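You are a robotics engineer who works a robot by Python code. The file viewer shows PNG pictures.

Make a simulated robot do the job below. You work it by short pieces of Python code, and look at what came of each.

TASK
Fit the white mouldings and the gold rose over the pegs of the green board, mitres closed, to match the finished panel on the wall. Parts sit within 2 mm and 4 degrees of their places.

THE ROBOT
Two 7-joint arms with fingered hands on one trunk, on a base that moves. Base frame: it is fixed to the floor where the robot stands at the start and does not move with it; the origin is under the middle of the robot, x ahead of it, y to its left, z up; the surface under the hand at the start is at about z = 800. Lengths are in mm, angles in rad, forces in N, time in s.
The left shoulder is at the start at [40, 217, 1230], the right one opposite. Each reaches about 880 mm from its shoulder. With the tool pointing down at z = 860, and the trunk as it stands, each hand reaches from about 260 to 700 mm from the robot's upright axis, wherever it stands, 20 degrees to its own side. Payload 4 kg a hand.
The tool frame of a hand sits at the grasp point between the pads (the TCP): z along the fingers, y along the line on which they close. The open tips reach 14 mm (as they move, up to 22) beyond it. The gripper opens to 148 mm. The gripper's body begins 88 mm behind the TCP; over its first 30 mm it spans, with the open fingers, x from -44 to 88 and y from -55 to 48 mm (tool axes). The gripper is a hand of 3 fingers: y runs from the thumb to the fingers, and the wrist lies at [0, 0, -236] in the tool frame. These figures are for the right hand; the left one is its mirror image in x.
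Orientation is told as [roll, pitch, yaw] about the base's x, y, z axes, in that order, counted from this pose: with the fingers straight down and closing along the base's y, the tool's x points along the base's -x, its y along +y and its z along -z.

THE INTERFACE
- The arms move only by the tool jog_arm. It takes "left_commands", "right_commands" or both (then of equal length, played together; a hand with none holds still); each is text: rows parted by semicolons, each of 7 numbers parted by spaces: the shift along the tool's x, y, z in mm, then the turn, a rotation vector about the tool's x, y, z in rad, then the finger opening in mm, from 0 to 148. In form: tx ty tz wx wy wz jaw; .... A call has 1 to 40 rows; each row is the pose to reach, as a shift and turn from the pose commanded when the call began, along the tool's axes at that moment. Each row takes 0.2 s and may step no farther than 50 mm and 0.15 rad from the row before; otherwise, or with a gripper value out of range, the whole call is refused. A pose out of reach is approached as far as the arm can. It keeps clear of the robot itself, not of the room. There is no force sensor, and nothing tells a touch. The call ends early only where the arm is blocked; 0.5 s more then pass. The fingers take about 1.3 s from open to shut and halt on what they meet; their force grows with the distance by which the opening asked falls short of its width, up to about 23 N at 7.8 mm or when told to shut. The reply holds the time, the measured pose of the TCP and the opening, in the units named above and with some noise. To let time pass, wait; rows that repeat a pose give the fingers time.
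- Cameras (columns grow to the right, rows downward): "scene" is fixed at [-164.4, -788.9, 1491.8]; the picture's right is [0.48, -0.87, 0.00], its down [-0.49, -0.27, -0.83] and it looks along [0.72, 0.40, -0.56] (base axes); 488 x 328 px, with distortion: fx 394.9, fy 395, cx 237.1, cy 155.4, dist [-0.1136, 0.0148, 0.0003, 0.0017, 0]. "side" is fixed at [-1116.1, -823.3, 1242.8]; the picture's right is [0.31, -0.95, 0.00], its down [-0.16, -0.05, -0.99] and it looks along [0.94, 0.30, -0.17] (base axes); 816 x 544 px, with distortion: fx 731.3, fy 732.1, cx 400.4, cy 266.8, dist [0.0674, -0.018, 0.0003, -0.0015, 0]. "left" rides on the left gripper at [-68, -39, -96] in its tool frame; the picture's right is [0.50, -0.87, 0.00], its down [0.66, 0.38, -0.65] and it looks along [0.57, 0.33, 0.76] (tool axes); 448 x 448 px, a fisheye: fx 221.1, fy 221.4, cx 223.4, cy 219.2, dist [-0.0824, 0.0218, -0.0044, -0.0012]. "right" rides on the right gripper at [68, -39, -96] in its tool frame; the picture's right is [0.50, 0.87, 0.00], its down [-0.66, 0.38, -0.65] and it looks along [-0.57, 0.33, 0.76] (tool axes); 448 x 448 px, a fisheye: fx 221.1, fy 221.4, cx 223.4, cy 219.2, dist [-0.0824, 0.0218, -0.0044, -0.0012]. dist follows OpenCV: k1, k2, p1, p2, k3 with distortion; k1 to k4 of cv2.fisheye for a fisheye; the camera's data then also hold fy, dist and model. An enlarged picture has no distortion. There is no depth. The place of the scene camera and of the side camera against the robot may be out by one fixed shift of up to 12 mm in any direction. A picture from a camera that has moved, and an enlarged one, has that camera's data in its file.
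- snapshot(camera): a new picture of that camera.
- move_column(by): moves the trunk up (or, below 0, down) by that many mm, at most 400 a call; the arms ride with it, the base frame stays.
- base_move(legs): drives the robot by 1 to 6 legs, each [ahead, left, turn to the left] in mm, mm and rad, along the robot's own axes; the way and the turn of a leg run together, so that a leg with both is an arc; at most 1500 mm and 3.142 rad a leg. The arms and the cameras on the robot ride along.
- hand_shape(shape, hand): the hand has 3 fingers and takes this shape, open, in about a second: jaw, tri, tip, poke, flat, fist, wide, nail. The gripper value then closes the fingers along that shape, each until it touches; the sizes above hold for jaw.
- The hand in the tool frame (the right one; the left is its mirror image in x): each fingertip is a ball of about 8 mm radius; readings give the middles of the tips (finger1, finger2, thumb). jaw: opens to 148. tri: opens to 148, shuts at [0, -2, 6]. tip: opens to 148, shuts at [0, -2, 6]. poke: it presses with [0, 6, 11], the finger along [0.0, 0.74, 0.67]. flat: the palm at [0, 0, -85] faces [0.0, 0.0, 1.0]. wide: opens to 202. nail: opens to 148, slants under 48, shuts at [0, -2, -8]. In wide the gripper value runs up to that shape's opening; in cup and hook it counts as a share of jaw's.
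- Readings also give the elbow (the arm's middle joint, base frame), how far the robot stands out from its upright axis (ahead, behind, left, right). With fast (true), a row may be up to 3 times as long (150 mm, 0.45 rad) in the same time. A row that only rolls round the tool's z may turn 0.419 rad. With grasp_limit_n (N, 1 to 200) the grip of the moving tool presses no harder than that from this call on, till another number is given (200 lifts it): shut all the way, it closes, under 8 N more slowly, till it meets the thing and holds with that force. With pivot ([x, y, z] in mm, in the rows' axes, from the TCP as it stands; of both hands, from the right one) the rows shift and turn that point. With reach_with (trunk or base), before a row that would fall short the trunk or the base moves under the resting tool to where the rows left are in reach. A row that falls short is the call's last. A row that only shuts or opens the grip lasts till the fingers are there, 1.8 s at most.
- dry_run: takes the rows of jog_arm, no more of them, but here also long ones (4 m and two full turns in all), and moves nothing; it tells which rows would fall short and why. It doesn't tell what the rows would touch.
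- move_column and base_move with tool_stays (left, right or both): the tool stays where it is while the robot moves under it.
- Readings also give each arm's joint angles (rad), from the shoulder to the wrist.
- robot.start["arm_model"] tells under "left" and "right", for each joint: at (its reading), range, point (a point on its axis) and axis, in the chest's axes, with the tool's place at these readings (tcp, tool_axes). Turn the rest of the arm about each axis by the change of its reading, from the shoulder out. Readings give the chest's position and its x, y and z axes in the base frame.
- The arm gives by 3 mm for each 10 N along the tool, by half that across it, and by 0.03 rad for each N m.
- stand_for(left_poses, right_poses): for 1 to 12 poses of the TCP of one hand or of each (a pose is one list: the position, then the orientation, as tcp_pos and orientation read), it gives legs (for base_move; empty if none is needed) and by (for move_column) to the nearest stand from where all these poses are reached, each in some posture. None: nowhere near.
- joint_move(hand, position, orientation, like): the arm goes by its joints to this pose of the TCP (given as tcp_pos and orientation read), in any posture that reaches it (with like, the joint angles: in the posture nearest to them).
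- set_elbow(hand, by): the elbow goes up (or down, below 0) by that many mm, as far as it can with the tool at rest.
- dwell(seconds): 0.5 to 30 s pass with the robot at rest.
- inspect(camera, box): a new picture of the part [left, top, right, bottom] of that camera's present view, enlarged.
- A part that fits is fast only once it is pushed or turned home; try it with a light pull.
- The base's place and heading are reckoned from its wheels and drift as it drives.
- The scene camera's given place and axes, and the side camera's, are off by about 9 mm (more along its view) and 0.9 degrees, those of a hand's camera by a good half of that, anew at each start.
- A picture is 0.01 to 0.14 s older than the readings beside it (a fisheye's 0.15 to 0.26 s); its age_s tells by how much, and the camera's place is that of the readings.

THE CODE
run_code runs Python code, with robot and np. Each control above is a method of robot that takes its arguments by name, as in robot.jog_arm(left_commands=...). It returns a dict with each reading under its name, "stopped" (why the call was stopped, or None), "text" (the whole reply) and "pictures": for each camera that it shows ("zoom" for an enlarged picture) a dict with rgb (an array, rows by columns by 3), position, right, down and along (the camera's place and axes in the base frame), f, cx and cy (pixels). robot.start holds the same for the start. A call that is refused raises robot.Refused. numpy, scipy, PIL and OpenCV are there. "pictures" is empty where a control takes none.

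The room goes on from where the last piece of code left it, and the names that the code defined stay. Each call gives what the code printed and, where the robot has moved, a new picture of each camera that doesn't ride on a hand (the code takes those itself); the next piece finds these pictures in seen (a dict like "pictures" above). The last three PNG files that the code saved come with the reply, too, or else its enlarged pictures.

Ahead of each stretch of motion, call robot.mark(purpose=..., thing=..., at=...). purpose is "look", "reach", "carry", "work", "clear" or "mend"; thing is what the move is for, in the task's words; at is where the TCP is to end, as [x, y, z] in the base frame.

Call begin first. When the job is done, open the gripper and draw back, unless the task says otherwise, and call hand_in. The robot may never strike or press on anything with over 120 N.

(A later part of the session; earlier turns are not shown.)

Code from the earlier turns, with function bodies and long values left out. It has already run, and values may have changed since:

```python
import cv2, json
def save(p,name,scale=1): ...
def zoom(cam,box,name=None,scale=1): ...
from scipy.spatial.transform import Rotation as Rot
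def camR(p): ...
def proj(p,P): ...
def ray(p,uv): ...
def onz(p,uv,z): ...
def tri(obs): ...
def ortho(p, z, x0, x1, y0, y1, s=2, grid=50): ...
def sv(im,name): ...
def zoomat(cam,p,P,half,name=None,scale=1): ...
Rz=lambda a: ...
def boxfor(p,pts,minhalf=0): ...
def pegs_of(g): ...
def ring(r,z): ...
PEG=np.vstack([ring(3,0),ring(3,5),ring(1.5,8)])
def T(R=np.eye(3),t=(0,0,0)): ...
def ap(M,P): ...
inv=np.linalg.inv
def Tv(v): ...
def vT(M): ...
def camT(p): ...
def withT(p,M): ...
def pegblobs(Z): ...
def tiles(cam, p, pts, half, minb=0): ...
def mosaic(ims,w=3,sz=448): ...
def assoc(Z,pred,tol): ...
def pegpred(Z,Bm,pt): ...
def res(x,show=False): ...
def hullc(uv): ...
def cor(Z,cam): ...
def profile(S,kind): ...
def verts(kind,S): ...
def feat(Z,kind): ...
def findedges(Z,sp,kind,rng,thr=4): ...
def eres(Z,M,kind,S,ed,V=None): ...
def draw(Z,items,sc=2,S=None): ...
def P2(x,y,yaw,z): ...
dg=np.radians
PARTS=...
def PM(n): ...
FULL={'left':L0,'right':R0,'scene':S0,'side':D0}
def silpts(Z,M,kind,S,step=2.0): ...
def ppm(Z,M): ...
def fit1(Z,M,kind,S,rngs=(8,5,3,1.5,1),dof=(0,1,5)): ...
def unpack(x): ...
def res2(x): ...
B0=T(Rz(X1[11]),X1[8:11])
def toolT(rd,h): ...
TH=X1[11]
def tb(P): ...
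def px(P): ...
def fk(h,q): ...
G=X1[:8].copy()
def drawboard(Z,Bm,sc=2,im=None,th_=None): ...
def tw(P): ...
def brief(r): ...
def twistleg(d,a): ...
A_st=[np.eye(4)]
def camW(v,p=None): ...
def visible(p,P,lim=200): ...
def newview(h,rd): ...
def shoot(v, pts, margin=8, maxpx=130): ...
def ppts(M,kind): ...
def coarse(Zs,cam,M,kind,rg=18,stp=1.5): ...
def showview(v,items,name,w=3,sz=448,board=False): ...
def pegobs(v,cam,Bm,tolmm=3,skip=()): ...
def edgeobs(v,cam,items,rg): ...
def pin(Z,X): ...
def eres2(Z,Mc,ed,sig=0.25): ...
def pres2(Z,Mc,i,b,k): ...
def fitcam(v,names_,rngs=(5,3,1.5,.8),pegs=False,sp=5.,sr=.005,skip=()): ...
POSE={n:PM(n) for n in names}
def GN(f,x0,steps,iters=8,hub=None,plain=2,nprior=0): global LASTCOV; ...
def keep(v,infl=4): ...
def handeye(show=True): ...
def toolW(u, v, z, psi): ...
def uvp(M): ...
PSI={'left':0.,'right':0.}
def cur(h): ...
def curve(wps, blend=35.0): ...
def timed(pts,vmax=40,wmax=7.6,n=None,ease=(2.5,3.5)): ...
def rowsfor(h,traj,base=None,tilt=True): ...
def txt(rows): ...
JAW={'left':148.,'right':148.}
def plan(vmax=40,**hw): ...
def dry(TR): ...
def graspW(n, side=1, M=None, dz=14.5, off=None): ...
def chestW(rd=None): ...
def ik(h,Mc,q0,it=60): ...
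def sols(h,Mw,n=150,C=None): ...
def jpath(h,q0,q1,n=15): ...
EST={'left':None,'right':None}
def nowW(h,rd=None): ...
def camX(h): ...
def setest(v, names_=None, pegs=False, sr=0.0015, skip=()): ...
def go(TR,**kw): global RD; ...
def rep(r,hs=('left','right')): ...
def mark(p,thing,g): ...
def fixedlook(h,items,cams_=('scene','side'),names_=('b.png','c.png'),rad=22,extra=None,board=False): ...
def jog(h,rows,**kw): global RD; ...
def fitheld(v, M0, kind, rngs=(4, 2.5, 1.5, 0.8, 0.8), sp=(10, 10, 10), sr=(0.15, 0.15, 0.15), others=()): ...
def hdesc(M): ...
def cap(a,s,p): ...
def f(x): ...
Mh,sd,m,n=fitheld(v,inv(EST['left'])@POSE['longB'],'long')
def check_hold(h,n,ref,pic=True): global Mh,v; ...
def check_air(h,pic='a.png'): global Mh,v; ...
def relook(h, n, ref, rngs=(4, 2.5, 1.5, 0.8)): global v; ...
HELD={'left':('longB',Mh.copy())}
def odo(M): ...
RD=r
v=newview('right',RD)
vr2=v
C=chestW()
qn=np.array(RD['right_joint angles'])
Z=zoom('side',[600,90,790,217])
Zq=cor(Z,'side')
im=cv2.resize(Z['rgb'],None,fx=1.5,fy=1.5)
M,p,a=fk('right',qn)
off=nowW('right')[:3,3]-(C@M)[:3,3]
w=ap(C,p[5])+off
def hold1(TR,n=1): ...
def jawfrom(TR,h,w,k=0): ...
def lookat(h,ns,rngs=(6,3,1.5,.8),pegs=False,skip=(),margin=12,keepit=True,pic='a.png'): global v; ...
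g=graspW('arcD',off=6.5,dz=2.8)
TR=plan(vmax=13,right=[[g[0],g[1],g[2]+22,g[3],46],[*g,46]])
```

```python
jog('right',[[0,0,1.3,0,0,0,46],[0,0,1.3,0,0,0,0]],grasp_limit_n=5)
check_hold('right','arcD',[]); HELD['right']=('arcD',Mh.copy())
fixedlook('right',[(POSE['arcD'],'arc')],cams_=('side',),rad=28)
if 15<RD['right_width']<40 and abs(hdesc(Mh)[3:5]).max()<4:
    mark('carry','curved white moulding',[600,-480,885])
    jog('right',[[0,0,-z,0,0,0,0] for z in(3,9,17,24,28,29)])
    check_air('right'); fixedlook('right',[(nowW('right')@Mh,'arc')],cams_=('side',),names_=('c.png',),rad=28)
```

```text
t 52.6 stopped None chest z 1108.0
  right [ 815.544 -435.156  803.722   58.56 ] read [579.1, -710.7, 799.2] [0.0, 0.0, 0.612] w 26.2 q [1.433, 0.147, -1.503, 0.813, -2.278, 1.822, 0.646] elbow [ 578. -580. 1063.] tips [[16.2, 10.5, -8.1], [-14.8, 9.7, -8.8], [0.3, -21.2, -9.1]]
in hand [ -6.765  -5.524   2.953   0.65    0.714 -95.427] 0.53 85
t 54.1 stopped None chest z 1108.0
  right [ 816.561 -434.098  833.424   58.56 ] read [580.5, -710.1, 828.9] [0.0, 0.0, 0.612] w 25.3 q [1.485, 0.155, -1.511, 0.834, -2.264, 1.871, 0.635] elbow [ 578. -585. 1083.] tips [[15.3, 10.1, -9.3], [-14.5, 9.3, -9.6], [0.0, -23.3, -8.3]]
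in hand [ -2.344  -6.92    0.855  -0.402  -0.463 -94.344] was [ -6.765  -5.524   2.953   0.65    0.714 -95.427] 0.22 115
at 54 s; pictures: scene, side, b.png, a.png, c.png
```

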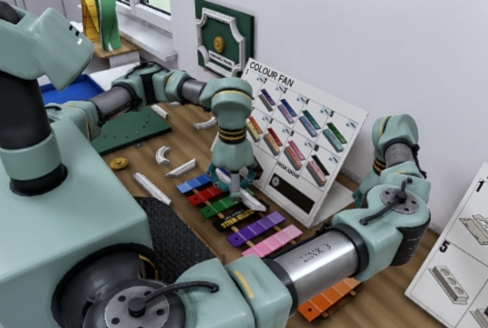

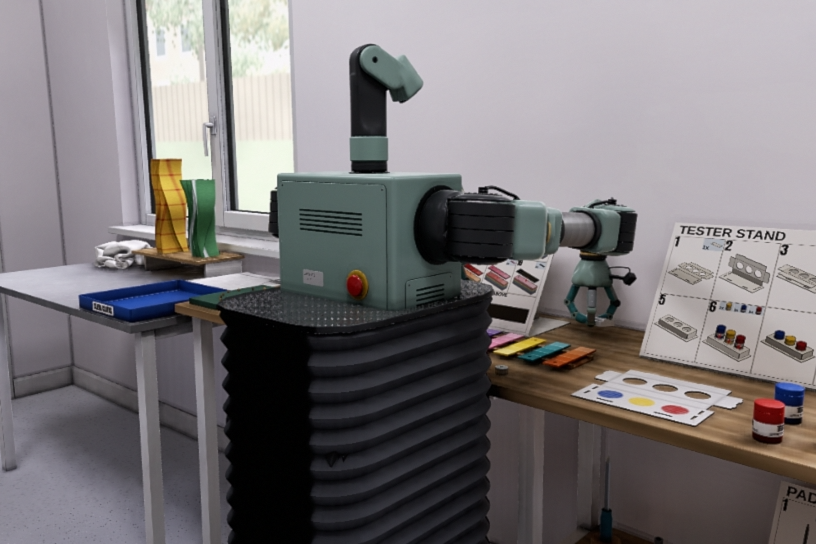

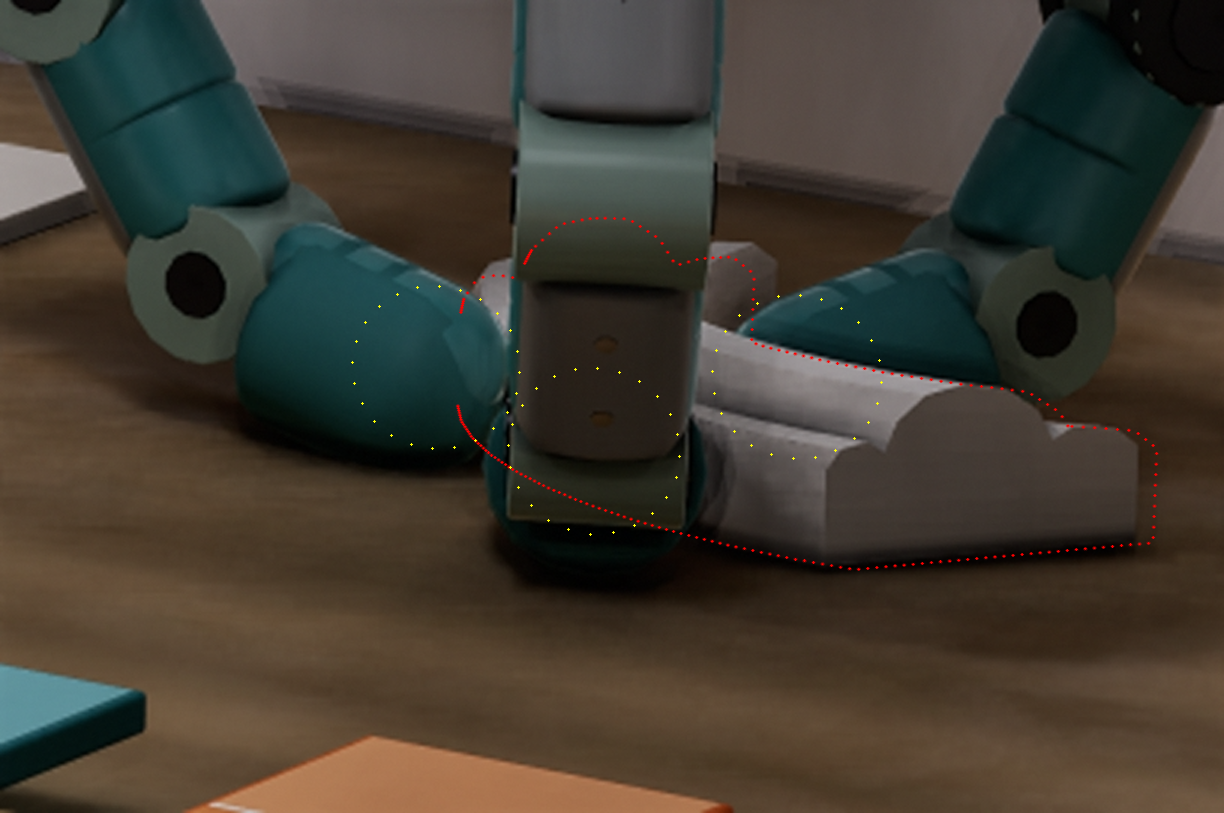

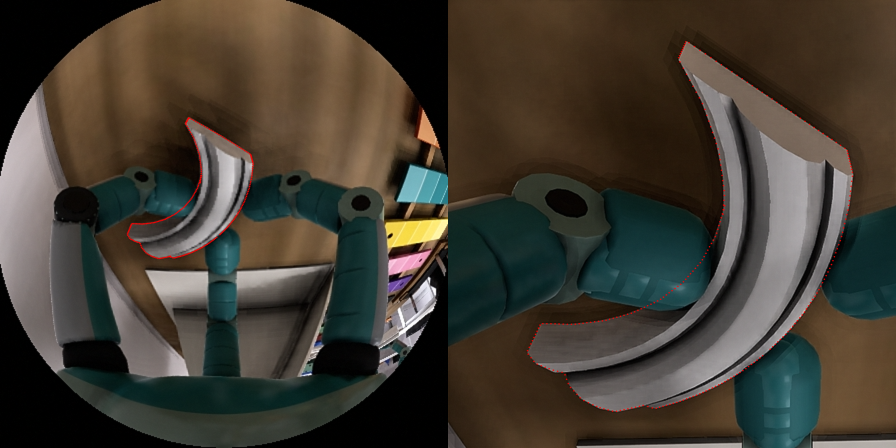

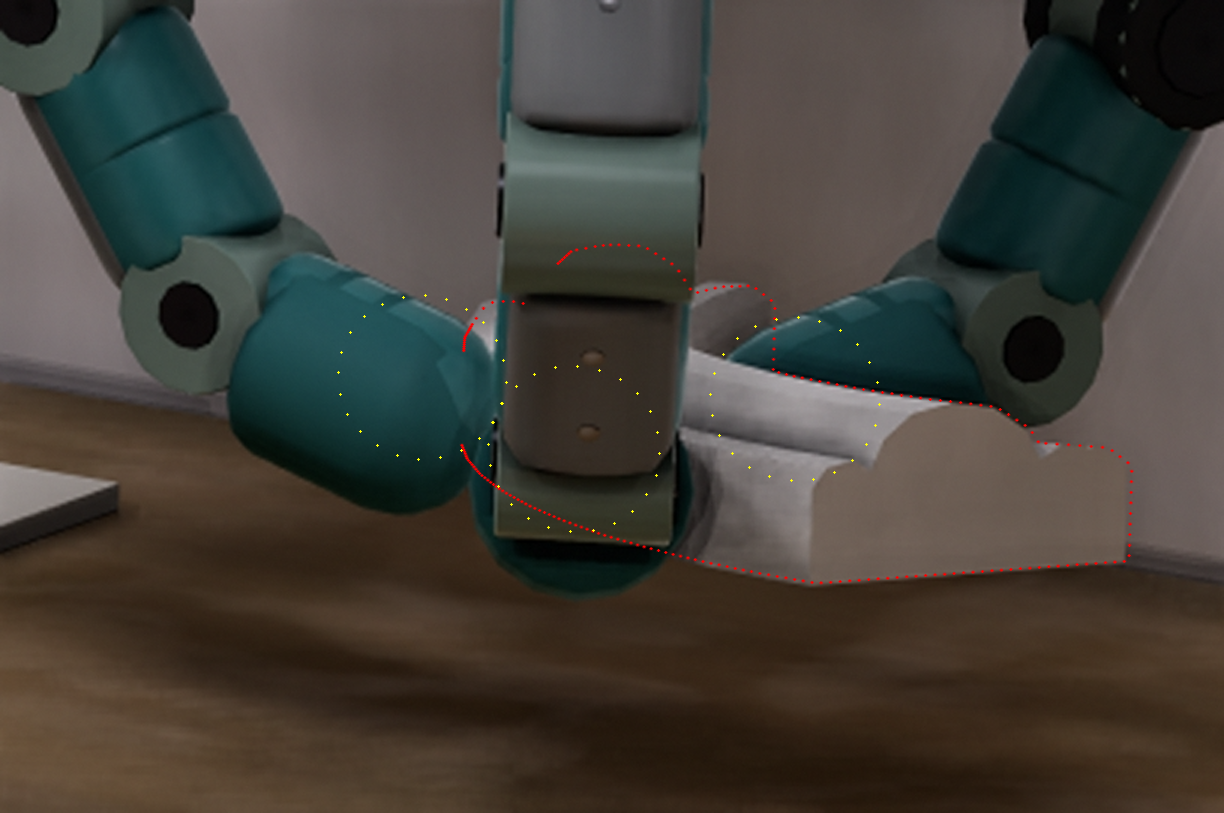

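```python
EST['right']=None
TR=plan(vmax=26,right=[[790,-440,885,58,0],[590,-490,890,47,0]]); go(TR)
bx=RD['robot x, y, heading']; Bw=A_st[-1]@P2(bx[0],bx[1],bx[2],0); print('base',tb(Bw[:3,3]),np.arctan2(Bw[1,0],Bw[0,0])-TH)
d=ap(inv(Bw),tw([160,300,Bw[2,3]])); print(d)
check_air('right',None)
TGT={'longFar':('long',98.07,0,0),'longNear':('long',-98.07,0,180),'shortL':('short',0,135.2,90),'shortR':('short',0,-135.2,-90),'rose':('rose',0,0,0)}
for nm,sx,sy in(('arcFL',1,1),('arcFR',1,-1),('arcNL',-1,1),('arcNR',-1,-1)):
    m=(G[2:4]+G[4:6])/2-2.83*np.array([.7071,.7071]); TGT[nm]=('arc',sx*m[0],sy*m[1],np.degrees(np.arctan2(sy,sx)))
print(TGT)
def TM(t): k,x,y,a=TGT[t]; return B0@P2(x,y,dg(a),0)
mark('carry','long white moulding and curved moulding, to the green board',[631,424,850])
r=robot.base_move(legs=[[float(d[0]),float(d[1]),0.]]); RD=r; A_st.append(A_st[-1].copy()); rep(r); print(r['robot x, y, heading'])
check_air('left','a.png'); check_air('right','b.png')
```

```text
t 58.2 stopped None chest z 1107.1
  right [ 590.297 -488.228  890.709   46.877] read [349.0, -669.7, 887.6] [0.003, 0.001, 0.408] w 25.9 q [1.447, 0.649, -1.344, 2.105, -2.344, 2.178, 1.44] elbow [ 523. -759. 1078.] tips [[16.9, 9.8, -9.0], [-14.5, 9.3, -9.6], [0.0, -23.3, -8.3]]
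  miss right [ 0.297  1.772  0.709 -0.123]
base [ 173.444 -345.84     3.109] 0.00415715758614138
[-10.759 645.89    0.   ]
in hand [ -2.364  -7.117   0.782  -0.553  -0.269 -93.937] was [ -2.344  -6.92    0.855  -0.402  -0.463 -94.344] 0.22 104
{'longFar': ('long', 98.07, 0, 0), 'longNear': ('long', -98.07, 0, 180), 'shortL': ('short', 0, 135.2, 90), 'shortR': ('short', 0, -135.2, -90), 'rose': ('rose', 0, 0, 0), 'arcFL': ('arc', np.float64(61.29964470079407), np.float64(98.43787290484634), np.float64(45.0)), 'arcFR': ('arc', np.float64(61.29964470079407), np.float64(-98.43787290484634), np.float64(-45.0)), 'arcNL': ('arc', np.float64(-61.29964470079407), np.float64(98.43787290484634), np.float64(135.0)), 'arcNR': ('arc', np.float64(-61.29964470079407), np.float64(-98.43787290484634), np.float64(-135.0))}
t 62.0 stopped None chest z 1106.6
  left [570.608 433.032 883.609  90.479] read [698.3, 183.0, 880.5] [0.004, 0.001, 1.169] w 26.4 q [1.45, 0.642, -1.372, 2.1, -2.334, 2.142, 0.698] elbow [ 501.  700. 1081.] tips [[-16.6, 10.5, -9.2], [16.1, 9.6, -8.9], [0.5, -23.9, -7.5]]
  right [573.344 142.855 889.209  47.163] read [585.1, -84.2, 886.1] [0.004, -0.005, 0.413] w 25.9 q [1.443, 0.653, -1.34, 2.108, -2.344, 2.175, 1.442] elbow [ 508. -126. 1080.] tips [[16.9, 9.8, -9.0], [-14.5, 9.3, -9.6], [0.0, -23.3, -8.3]]
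[258.9, 215.7, -0.399]
in hand [ -0.724  -8.645   3.116  -0.193  -1.944 -89.83 ] was [  0.275  -8.878   3.66   -0.048  -1.802 -89.648] 0.09 227
in hand [ -2.241  -7.249   0.798  -0.084  -0.589 -93.282] was [ -2.364  -7.117   0.782  -0.553  -0.269 -93.937] 0.22 104
at 62 s; pictures: scene, side, a.png, b.png
```

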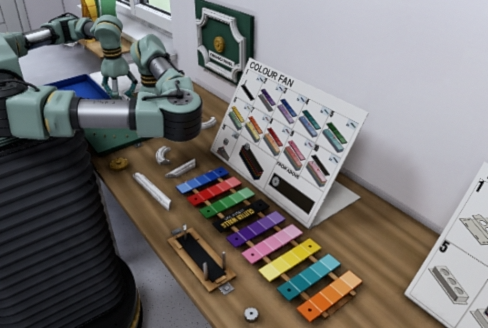

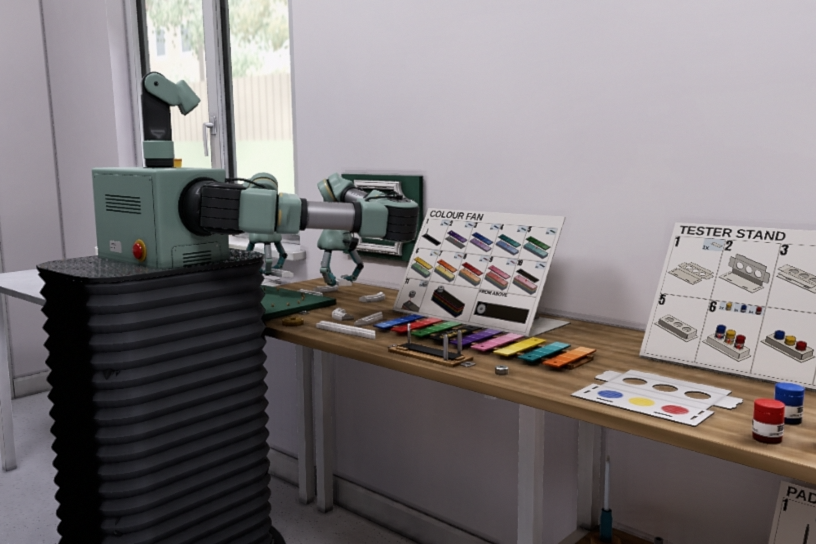

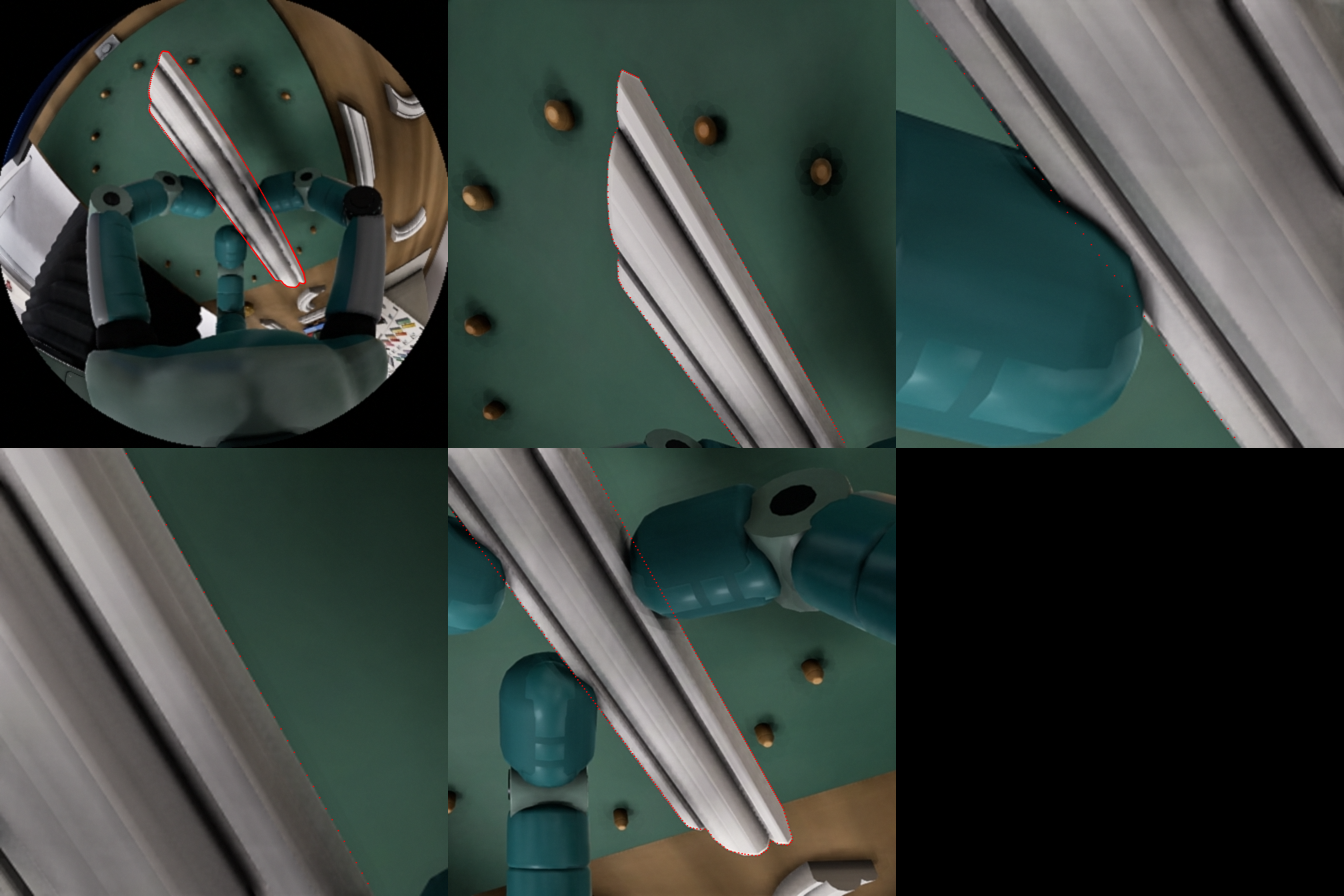

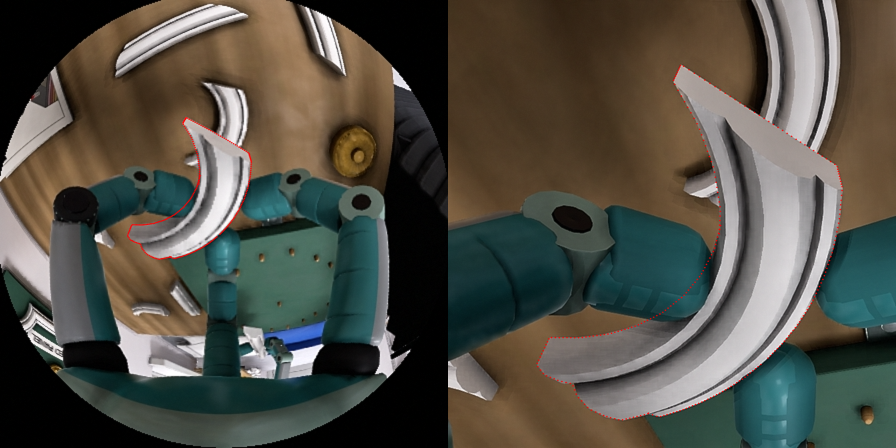

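```python
COVER=set()
def pegpts(skip=()): 
    pp=pegs_of(G); return np.vstack([ap(B0,pp[i]+[[0,0,0],[0,0,8],[3,3,0],[-3,-3,0],[3,-3,0],[-3,3,0]]) for i in range(17) if i not in COVER and i not in skip])
def pegcoarse(v,rg=30):
    best=(-1,0,0,0); pp=ap(B0,pegs_of(G)+[0,0,4]); pts=[]
    for Z in v['Z']:
        bl=pegblobs(Z)
        if len(bl): pts.append(onz(withT(Z,v['cam']),bl[:,:2],B0[2,3]+3.7)[:,:2])
    pts=np.vstack(pts); c=pts.mean(0)
    for a in np.arange(-.04,.041,.01):
        q=(pts-c)@Rz(a)[:2,:2].T+c
        for dx in np.arange(-rg,rg+1,1.5):
            for dy in np.arange(-rg,rg+1,1.5):
                d=np.linalg.norm((q+[dx,dy])[:,None]-pp[None,:,:2],axis=2).min(1); s=np.exp(-(d/3)**2).sum()
                if s>best[0]: best=(s,dx,dy,a)
    s,dx,dy,a=best; print('coarse',best,len(pts)); return T(t=[c[0]+dx,c[1]+dy,0])@T(Rz(a))@T(t=[-c[0],-c[1],0])
vl=newview('left',RD); shoot(vl,pegpts(),14,110); D=pegcoarse(vl); A_st[-1]=D@A_st[-1]; vl['cam']=camW(vl)
print(fitcam(vl,[],rngs=(3,1.5,.8),pegs=True,sp=20,sr=.03)); keep(vl)
vr=newview('right',RD); shoot(vr,pegpts(),8,110)
for k in('shortA','longA'): shoot(vr,ppts(POSE[k],PARTS[k][0]),10)
print(fitcam(vr,['shortA','longA'],rngs=(5,3,1.5,.8),pegs=True,sp=20,sr=.03)); keep(vr)
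handeye()
showview(vl,[],'a.png',4,400,True); showview(vr,[(POSE[k],PARTS[k][0]) for k in('shortA','longA')],'b.png',4,400,True)
Ci=inv(vl['cam']); print([(i,np.round((hullc(pin(Z,ap(Ci@B0,PEG+pegs_of(G)[i])))[0]-b)/k,2)) for Z,i,b,k in vl['po']])
bx=RD['robot x, y, heading']; Bw=A_st[-1]@P2(bx[0],bx[1],bx[2],0); print('base',tb(Bw[:3,3]),np.arctan2(Bw[1,0],Bw[0,0])-TH)
```

```text
coarse (np.float64(6.118772202547995), np.float64(9.0), np.float64(13.5), np.float64(6.938893903907228e-18)) 11
(array([0.183, 0.217, 0.053, 0.001, 0.001, 0.   ]), np.float64(0.4140552023045283), 0, 11)
(array([0.184, 0.106, 0.044, 0.   , 0.001, 0.001]), np.float64(0.34575394511506), 173, 13)
left d [-5.451  3.225 -5.529  0.005 -0.003  0.002] in tool [-3.734  4.138 -6.294] sd [0.539 0.988 1.092]
right d [ 0.758  1.084  6.544 -0.001  0.001  0.007] in tool [-4.031  3.203  4.251] sd [0.712 1.018 1.108]
zoff 3.214112376794367 1.3257543155652753 stands [ 7.128  0.503 -0.016]
   right 1 [-0.804  0.093 -1.616] [5.243 2.021 6.146]
   right 1 [0.123 1.929 0.316] [ 3.061 -0.331 -0.481]
   left 2 [ 0.414 -0.362  1.93 ] [ 2.498 -3.626 -1.223]
   right 2 [-0.313 -0.565  0.777] [-0.835  3.22   1.752]
[(10, array([ 0.23, -0.11])), (11, array([ 0.22, -0.07])), (12, array([0.19, 0.06])), (9, array([0.  , 0.03])), (10, array([-0.1, -0. ])), (7, array([0.03, 0.06])), (13, array([-0.05, -0.03])), (6, array([-0.03, -0.02])), (1, array([-0.05,  0.06])), (2, array([0.02, 0.01])), (4, array([ 0.06, -0.14]))]
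base [158.43  304.069   3.214] 0.008753832918100501
at 62 s; pictures: a.png, b.png
```

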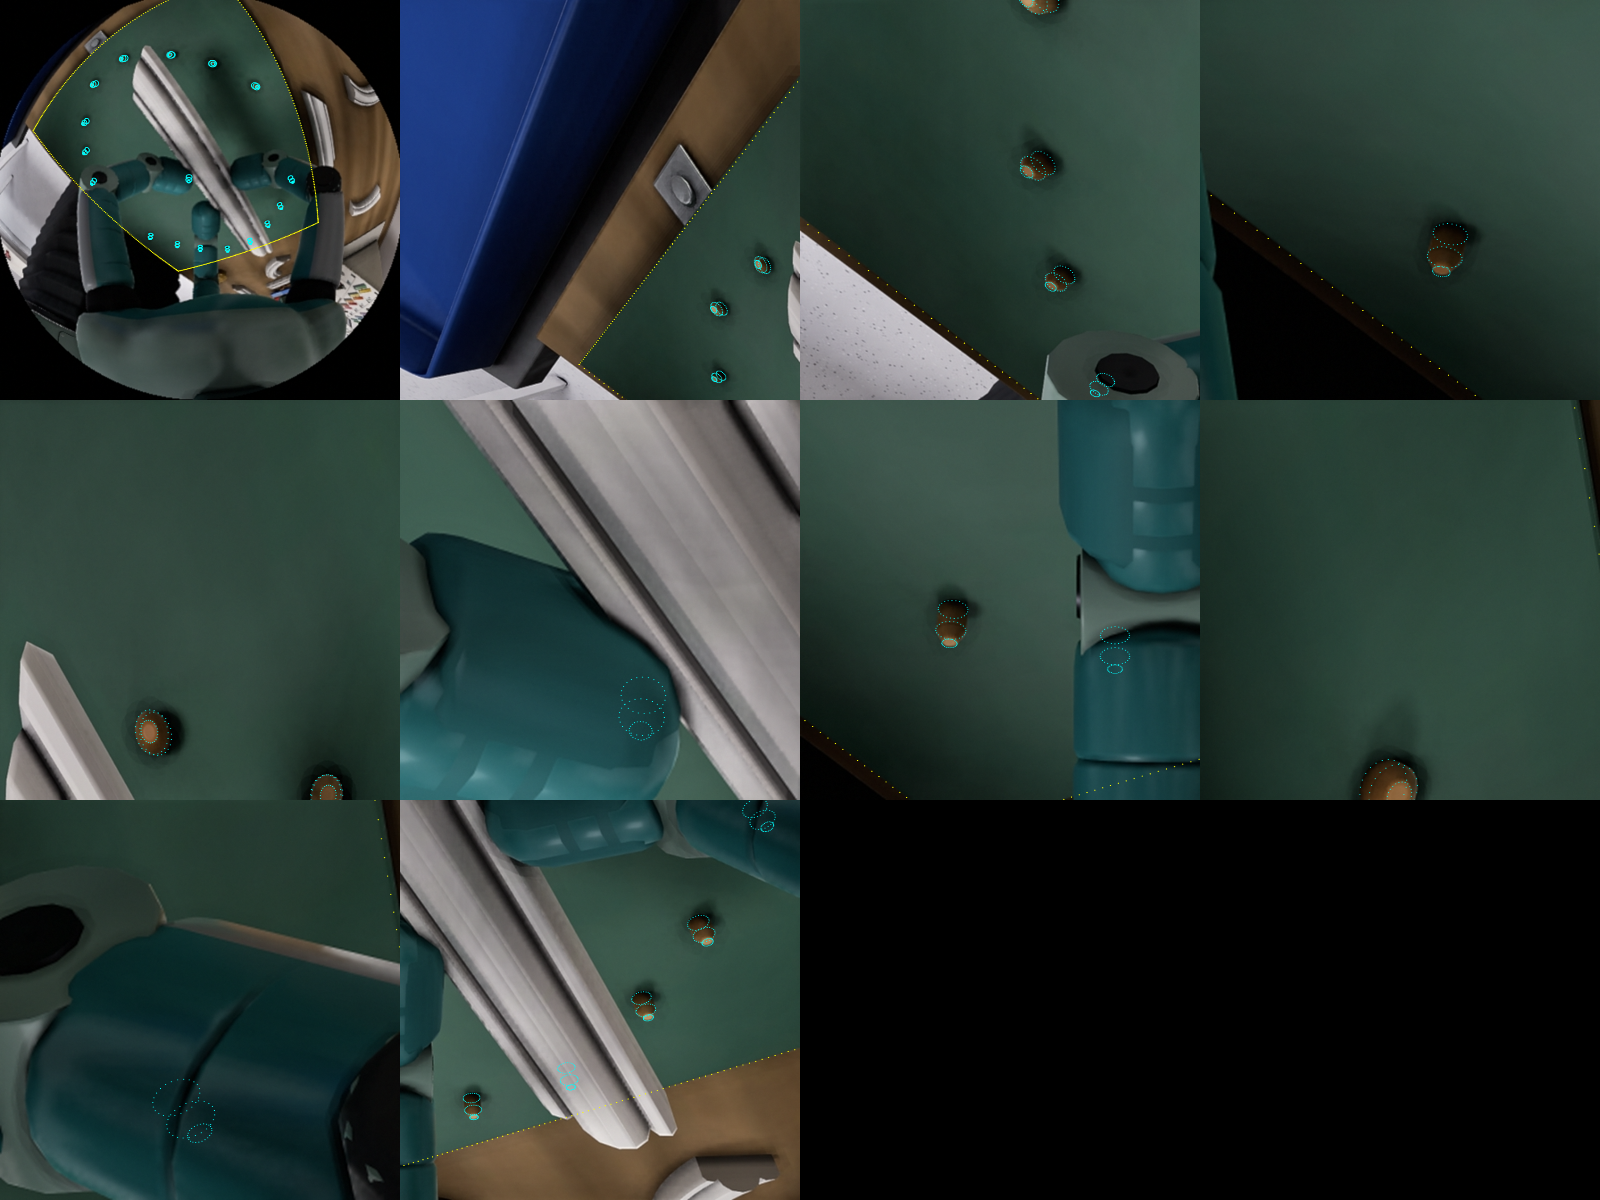

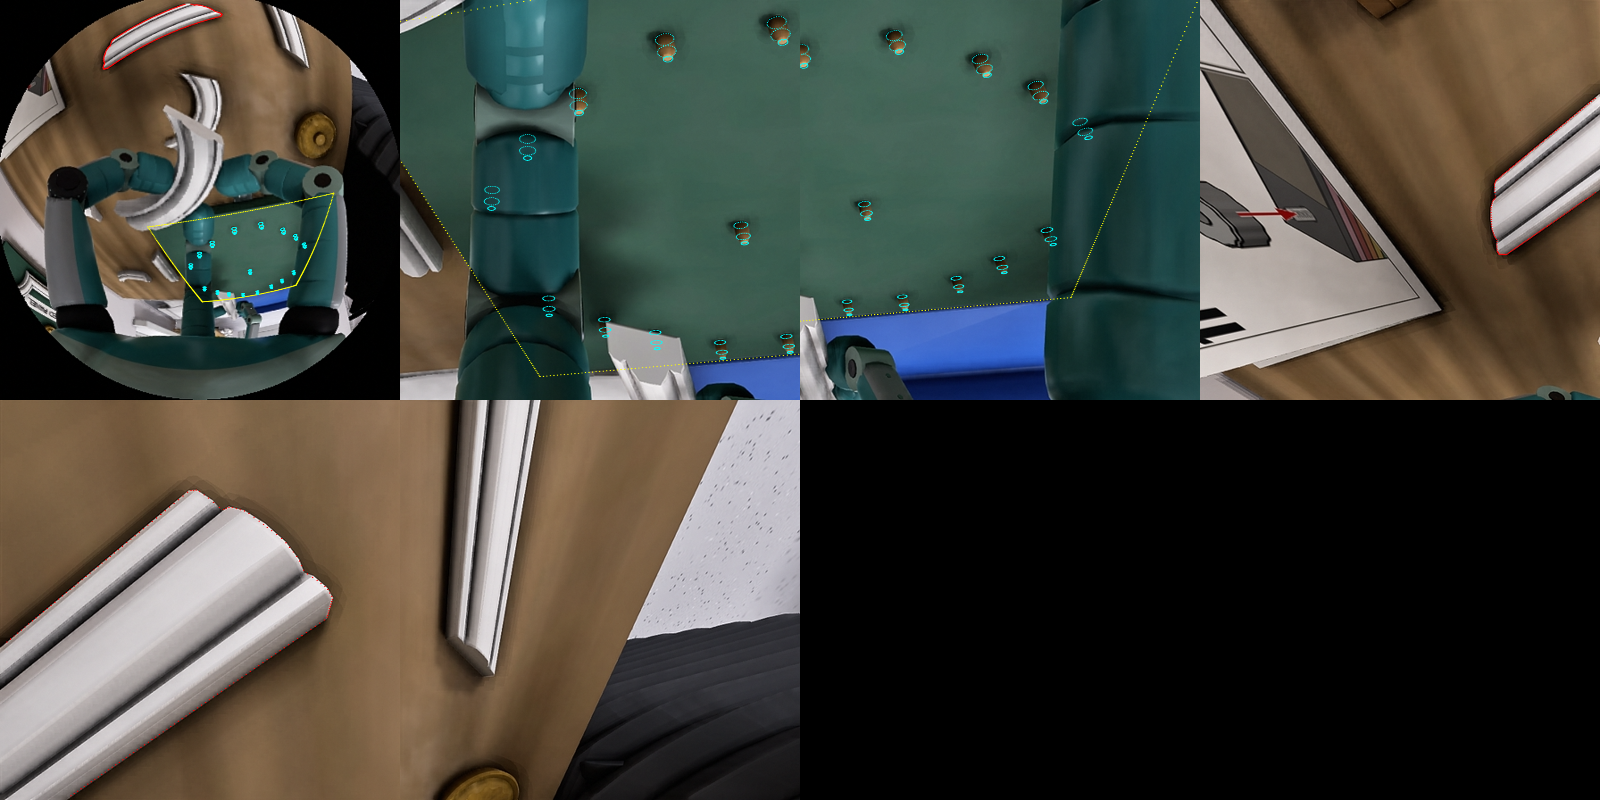

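```python
TPEG={'longFar':(0,15),'arcFR':(1,2),'shortR':(3,4),'arcNR':(5,6),'longNear':(7,8),'arcNL':(9,10),'shortL':(11,12),'arcFL':(13,14),'rose':(16,)}
PLACED=[]
def Up(z,x=0,y=0): return T(t=[x,y,z])
def rowsfor(h,traj,base=None,final=None):
    M0=nowW(h) if base is None else base; rows=[]; c0=uvp(M0); ev=vT(inv(toolW(*c0))@M0)
    ef=np.zeros(6) if final is None else vT(inv(toolW(*traj[-1][:4]))@final)
    s=np.r_[0,np.cumsum(np.linalg.norm(np.diff(np.vstack([c0[:3],traj[:,:3]]),axis=0),axis=1)+1e-3)][1:]; s=np.minimum(1,s/s[-1]/.7)
    for w,fr in zip(traj,s): rows.append(np.r_[vT(inv(M0)@toolW(*w[:4])@Tv(ev*(1-fr)+ef*fr)),w[4]])
    rows=np.array(rows)
    for k in range(1,len(rows)):
        a=np.linalg.norm(rows[k,3:6])
        if np.linalg.norm(rows[k,3:6]-rows[k-1,3:6])>2 and a>0: rows[k,3:6]*=(a-2*np.pi)/a
    return rows
def go(TR,final={},**kw):
    global RD
    r=robot.jog_arm(**{h+'_commands':txt(rowsfor(h,t,final=final.get(h))) for h,t in TR.items()},**kw); old=RD; RD=r
    for h,t in TR.items():
        E=EST[h]; PSI[h]=t[-1,3]; JAW[h]=t[-1,4]
        EST[h]=None if E is None else E@inv(toolT(old,h))@toolT(r,h)
    rep(r,list(TR))
    for h,t in TR.items(): print('  miss',h,cur(h)-t[-1,:4])
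    return r
def near(psi,ref): return psi+360*np.round((ref-psi)/360)
def wp(M,ref,jaw): w=uvp(M); return [w[0],w[1],w[2],near(w[3],ref),jaw]
def open_pegs(v,t=None):
    # pegs not hidden by the hand or by what it holds
    p=withT(v['full'],v['cam']); im=v['full']['rgb'].astype(int); out=[]
    for i,pt in enumerate(pegs_of(G)):
        if i in COVER: continue
        q=proj(p,ap(B0,pt+[0,0,5]))
        if np.hypot(q[0]-223,q[1]-219)>207: continue
        x,y=int(q[0]),int(q[1]); w=im[max(0,y-6):y+7,max(0,x-6):x+7]
        if ((w[...,0]-w[...,1])>8).sum()>=2 and ((w[...,1]-w[...,0])>8).sum()>=10: out.append(i)
    return out
def shootpegs(v,ids,maxpx=70):
    p=withT(v['full'],v['cam']); pp=ap(B0,pegs_of(G)+[0,0,4]); uv=proj(p,pp); left=list(ids)
    while left:
        grp=[left[0]]
        for j in sorted(left[1:],key=lambda j:np.linalg.norm(uv[j]-uv[left[0]])):
            g_=uv[grp+[j]]; far=np.hypot(*(g_-[223,219]).T).max()>165
            if (np.ptp(g_,axis=0)<=(maxpx*.5 if far else maxpx)).all(): grp.append(j)
        u=uv[grp]; m=14; v['Z'].append(zoom(v['h'],[int(max(0,u[:,0].min()-m)),int(max(0,u[:,1].min()-m)),int(min(448,u[:,0].max()+m)),int(min(448,u[:,1].max()+m))]))
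        left=[j for j in left if j not in grp]
def holes(t): return ap(inv(TM(t))@B0,pegs_of(G)[list(TPEG[t])])
def report(W_,t):
    Dm=inv(TM(t))@W_; hs=holes(t); e=ap(Dm,hs)-hs
    print(' part vs place: shift',Dm[:3,3],'rot deg',np.degrees(Rot.from_matrix(Dm[:3,:3]).as_rotvec()),'holes',np.round(e,2).tolist()); return Dm
def measure(h,t,refs=(),pic='a.png',heldrng=(2.5,1.5,.8,.8)):
    global v,Mh
    n,M0=HELD[h]; kind=PARTS[n][0]; v=newview(h,RD); v['cam']=nowW(h)@camX(h)
    shoot(v,ppts(nowW(h)@M0,kind),10,150); Mh,sd,m,cnt=fitheld(v,M0,kind,rngs=heldrng); HELD[h]=(n,Mh)
    ids=open_pegs(v); shootpegs(v,ids)
    for k in refs: shoot(v,ppts(POSE[k],PARTS[k][0]),10,150)
    o=fitcam(v,list(refs),rngs=(2.5,1.5,.8),pegs=True,sp=5,sr=.006,skip=COVER); EST[h]=v['cam']@inv(camX(h))
    print('in hand',hdesc(Mh),round(m,2),cnt,'| cam sd',o[0][:3],'res',round(o[1],2),'pegs',sorted(set(p[1] for p in v['po'])),'| hand',cur(h),'reading',uvp(A_st[-1]@toolT(RD,h)))
    if pic: showview(v,[(EST[h]@Mh,kind)]+[(POSE[k],PARTS[k][0]) for k in refs],pic,4,400,True)
    return report(EST[h]@Mh,t)
check_air('right',None); EST['right']=vr['cam']@inv(camX('right')); EST['left']=vl['cam']@inv(camX('left'))
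measure('left','longFar',pic=None)
t='longFar'; Mt=TM(t)@Up(12.5)@inv(HELD['left'][1]); w=wp(Mt,90,0); mark('carry','long white moulding, onto the far pegs',uvp(TM(t)@inv(HELD['left'][1])))
TR=hold1(plan(vmax=22,left=[[w[0],w[1],w[2]+22,w[3],0],w]),2); go(TR,final={'left':Mt})
measure('left','longFar');
```

```text
in hand [ -1.555  -7.154   0.515  -0.087  -0.719 -93.294] was [ -2.241  -7.249   0.798  -0.084  -0.589 -93.282] 0.23 106
in hand [ -0.876  -8.275   2.619  -0.305  -1.992 -89.759] 0.12 231 | cam sd [0.11  0.122 0.034] res 0.46 pegs [1, 2, 4, 6, 7, 9, 10, 11, 12, 13, 14, 15] | hand [574.19  447.185 884.515  90.28 ] reading [574.773 448.293 883.714  90.341]
 part vs place: shift [-56.941  23.923  60.396] rot deg [-0.518 -1.848  0.519] holes [[-56.45, 23.93, 60.9], [-57.43, 23.92, 59.89]]
t 63.8 stopped None chest z 1106.2
  left [631.945 424.094 837.066  89.593] read [742.2, 139.1, 832.9] [0.037, -0.007, 1.157] w 26.4 q [1.401, 0.525, -1.445, 1.812, -2.36, 2.04, 0.574] elbow [ 521.  680. 1059.] tips [[-16.6, 10.5, -9.2], [16.1, 9.6, -8.9], [0.5, -23.9, -7.5]]
  miss left [ 0.732  0.783  0.19  -0.166]
in hand [ -0.846  -8.301   2.63   -0.255  -2.218 -89.795] 0.12 232 | cam sd [0.099 0.186 0.068] res 0.54 pegs [2, 4, 5, 6, 8, 9, 10, 13, 14] | hand [632.387 421.975 838.227  89.596] reading [632.482 425.401 836.114  89.654]
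 part vs place: shift [ 1.196 -1.379 13.823] rot deg [ 0.266 -0.096 -0.2  ] holes [[1.0, -1.38, 13.57], [1.39, -1.38, 14.08]]
at 64 s; pictures: scene, side, a.png
```

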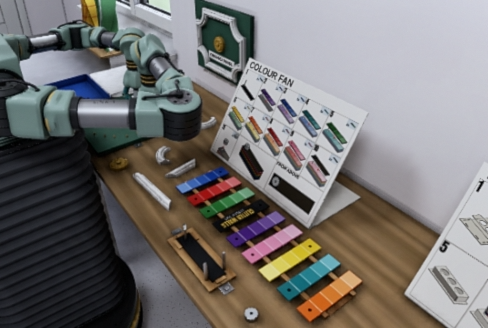

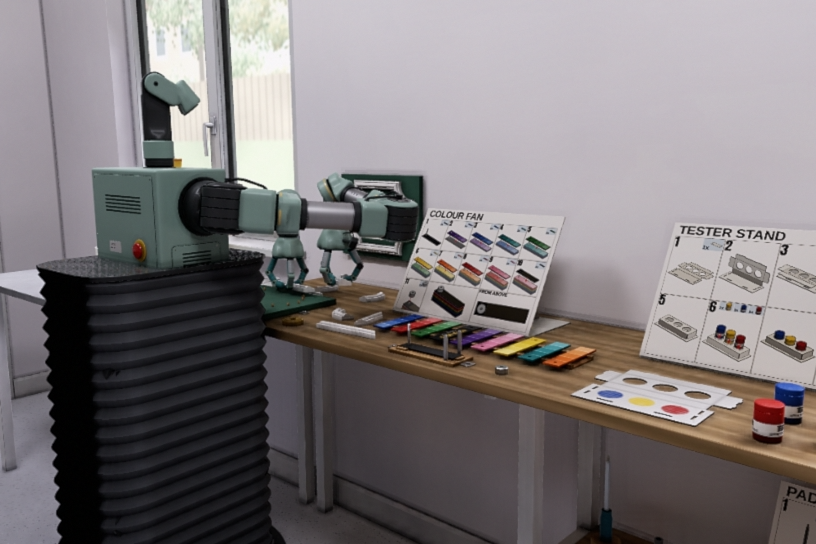

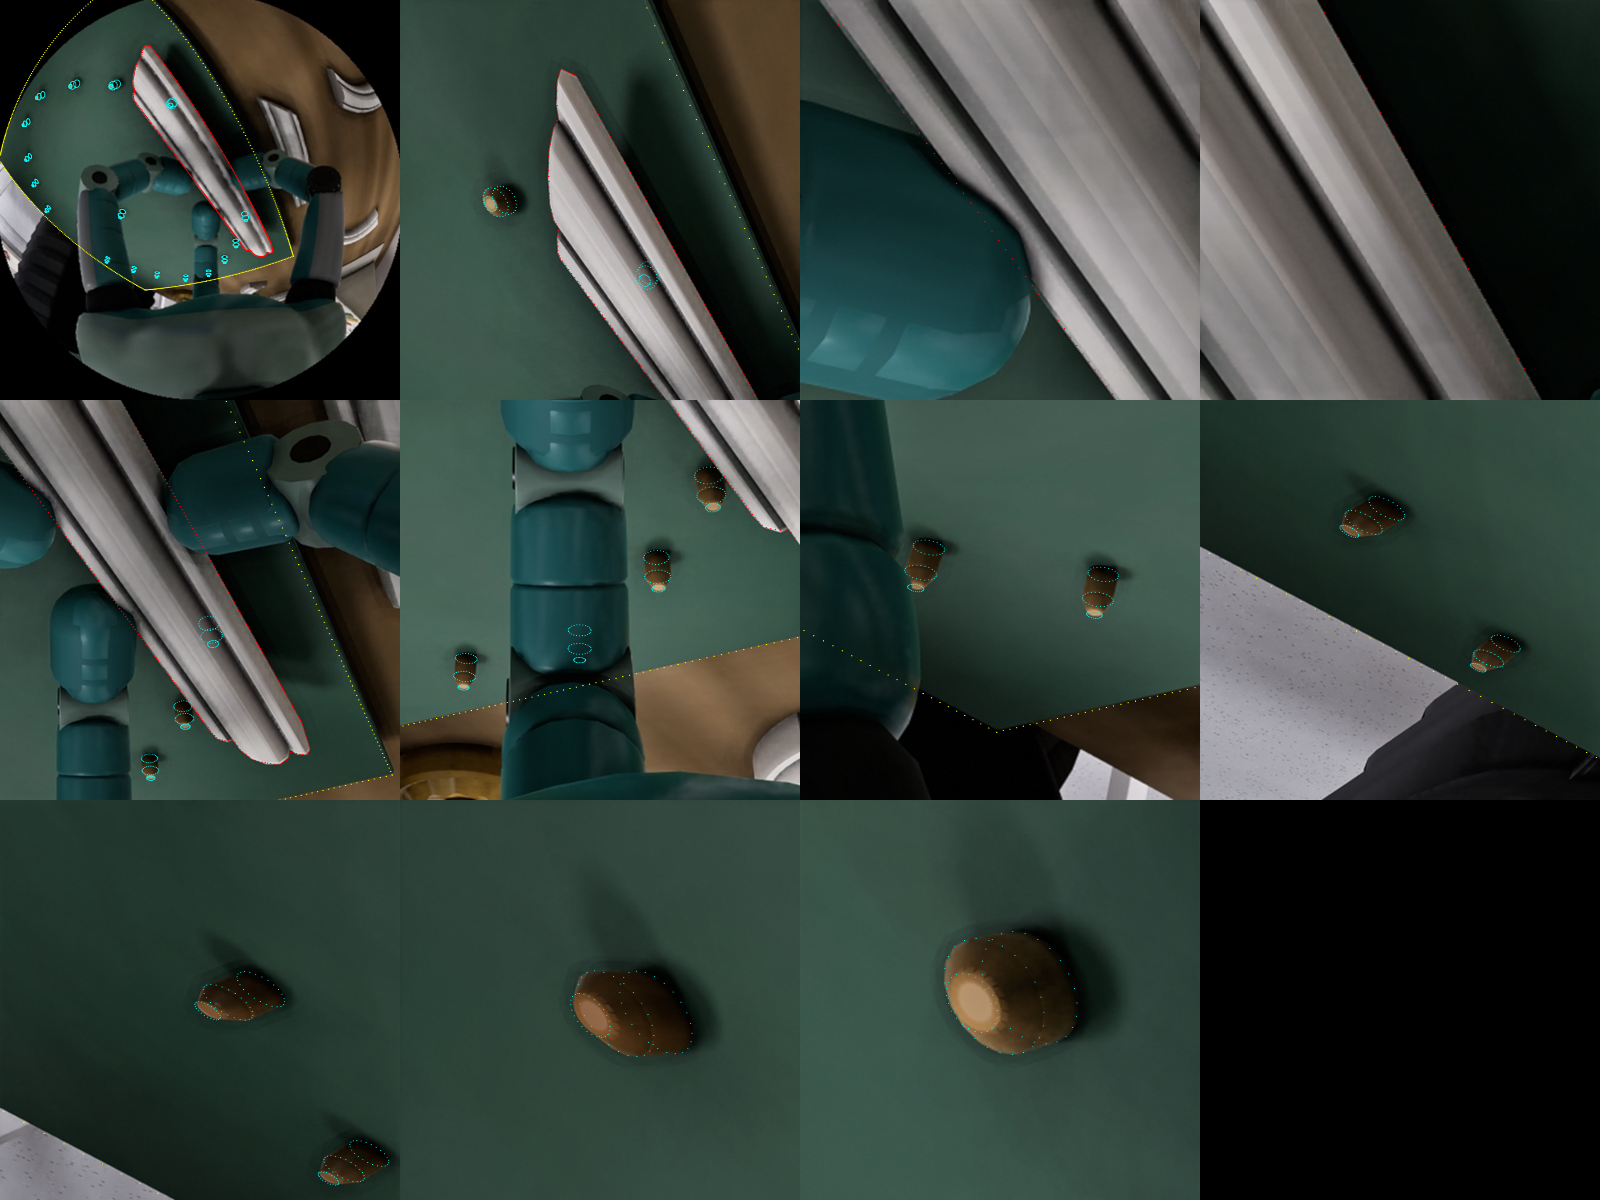

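```python
def crosscheck(h,t,other=None,name='a.png',fixed=('side',)):
    n,M0=HELD[h]; kind=PARTS[n][0]; Wp=EST[h]@M0; ims=[]; out=[]
    if other:
        w=newview(other,RD); w['cam']=nowW(other)@camX(other); shootpegs(w,open_pegs(w),110); o=fitcam(w,[],rngs=(3,1.5,.8),pegs=True,sp=5,sr=.006,skip=COVER); print('other cam',o); EST[other]=w['cam']@inv(camX(other))
        for Z in shoot(w,ppts(Wp,kind),6,150): out.append(withT(Z,w['cam']))
    for cam in fixed:
        p=cor(FULL[cam],cam); out.append(cor(zoom(cam,boxfor(p,np.vstack([ppts(Wp,kind),ppts(TM(t),kind)]),10)),cam))
    for Zq in out:
        sc=2 if Zq['rgb'].shape[1]<600 else 1.2
        ims.append(drawboard(Zq,B0,sc,draw(Zq,[(Wp,kind)],sc)))
    sv(mosaic(ims,2,896),name); return out
out=crosscheck('left','longFar','right')
```

```text
other cam (array([0.273, 0.173, 0.43 , 0.001, 0.001, 0.001]), np.float64(0.11149516537187765), 0, 10)
at 64 s; pictures: a.png
```

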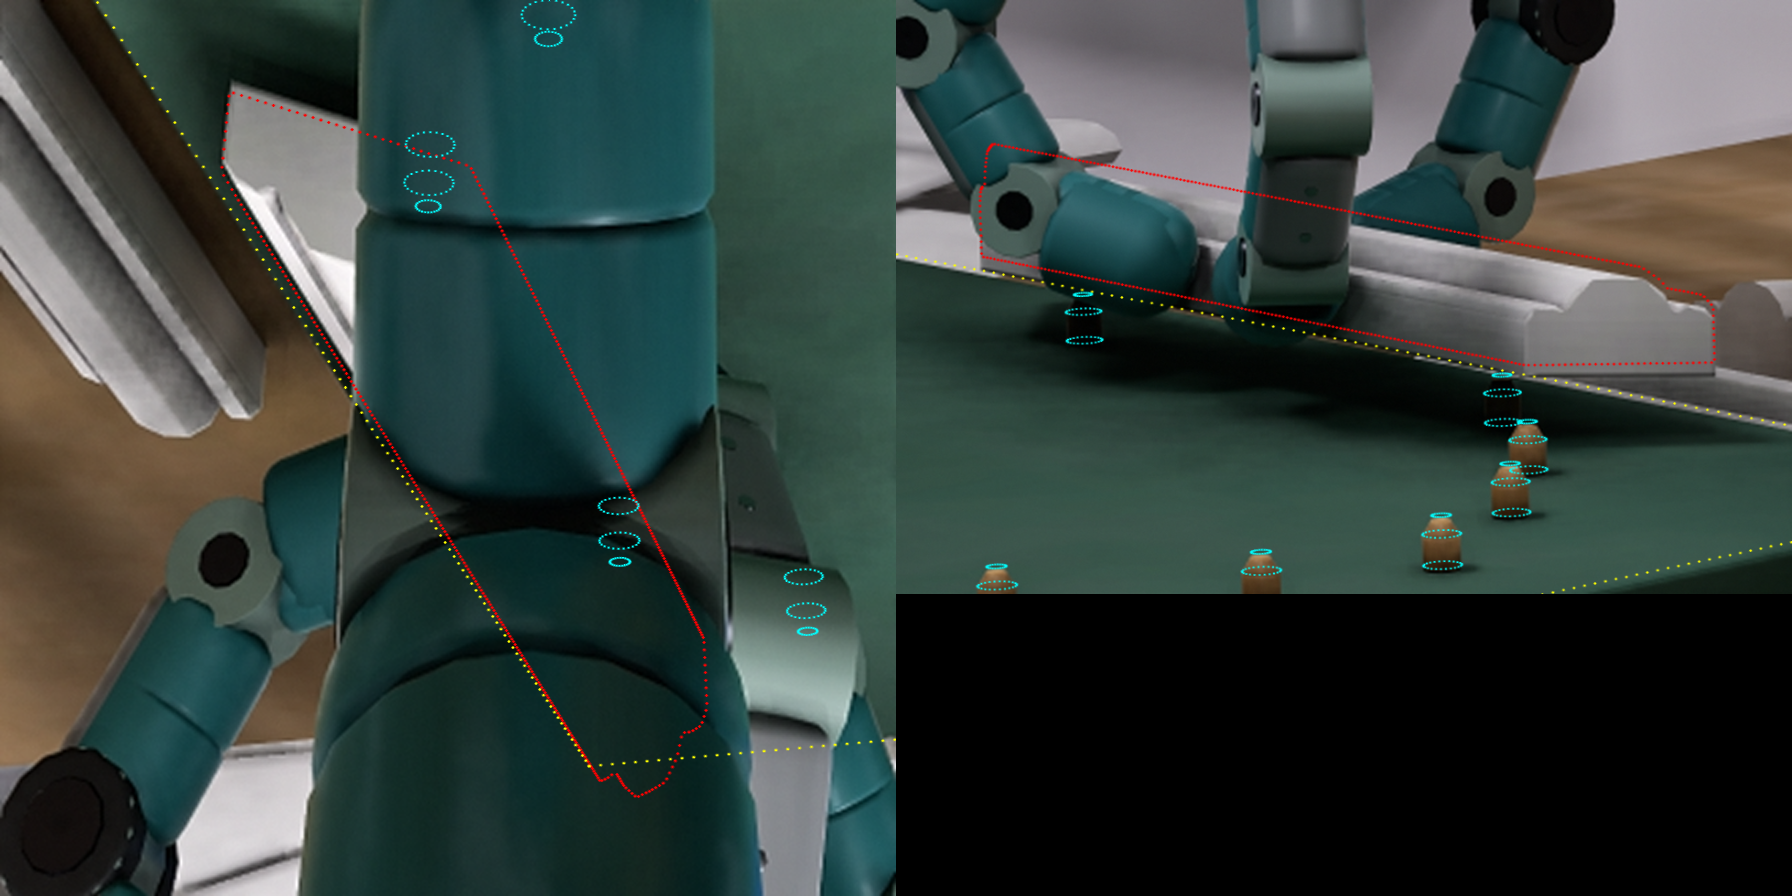

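```python
RD=robot.dwell(seconds=0.5)
measure('left','longFar',pic=None)
out=crosscheck('left','longFar','right')
```

```text
in hand [ -0.841  -8.301   2.623  -0.249  -2.213 -89.796] 0.11 233 | cam sd [0.098 0.167 0.058] res 0.31 pegs [1, 2, 5, 8, 9, 10, 13, 14] | hand [632.365 421.847 836.879  89.603] reading [632.311 425.545 836.014  89.711]
 part vs place: shift [ 1.178 -1.51  12.491] rot deg [ 0.259 -0.156 -0.194] holes [[0.99, -1.51, 12.24], [1.36, -1.51, 12.74]]
other cam (array([0.261, 0.159, 0.394, 0.001, 0.001, 0.001]), np.float64(0.17647461014625776), 0, 11)
at 64 s; pictures: scene, side, a.png
```

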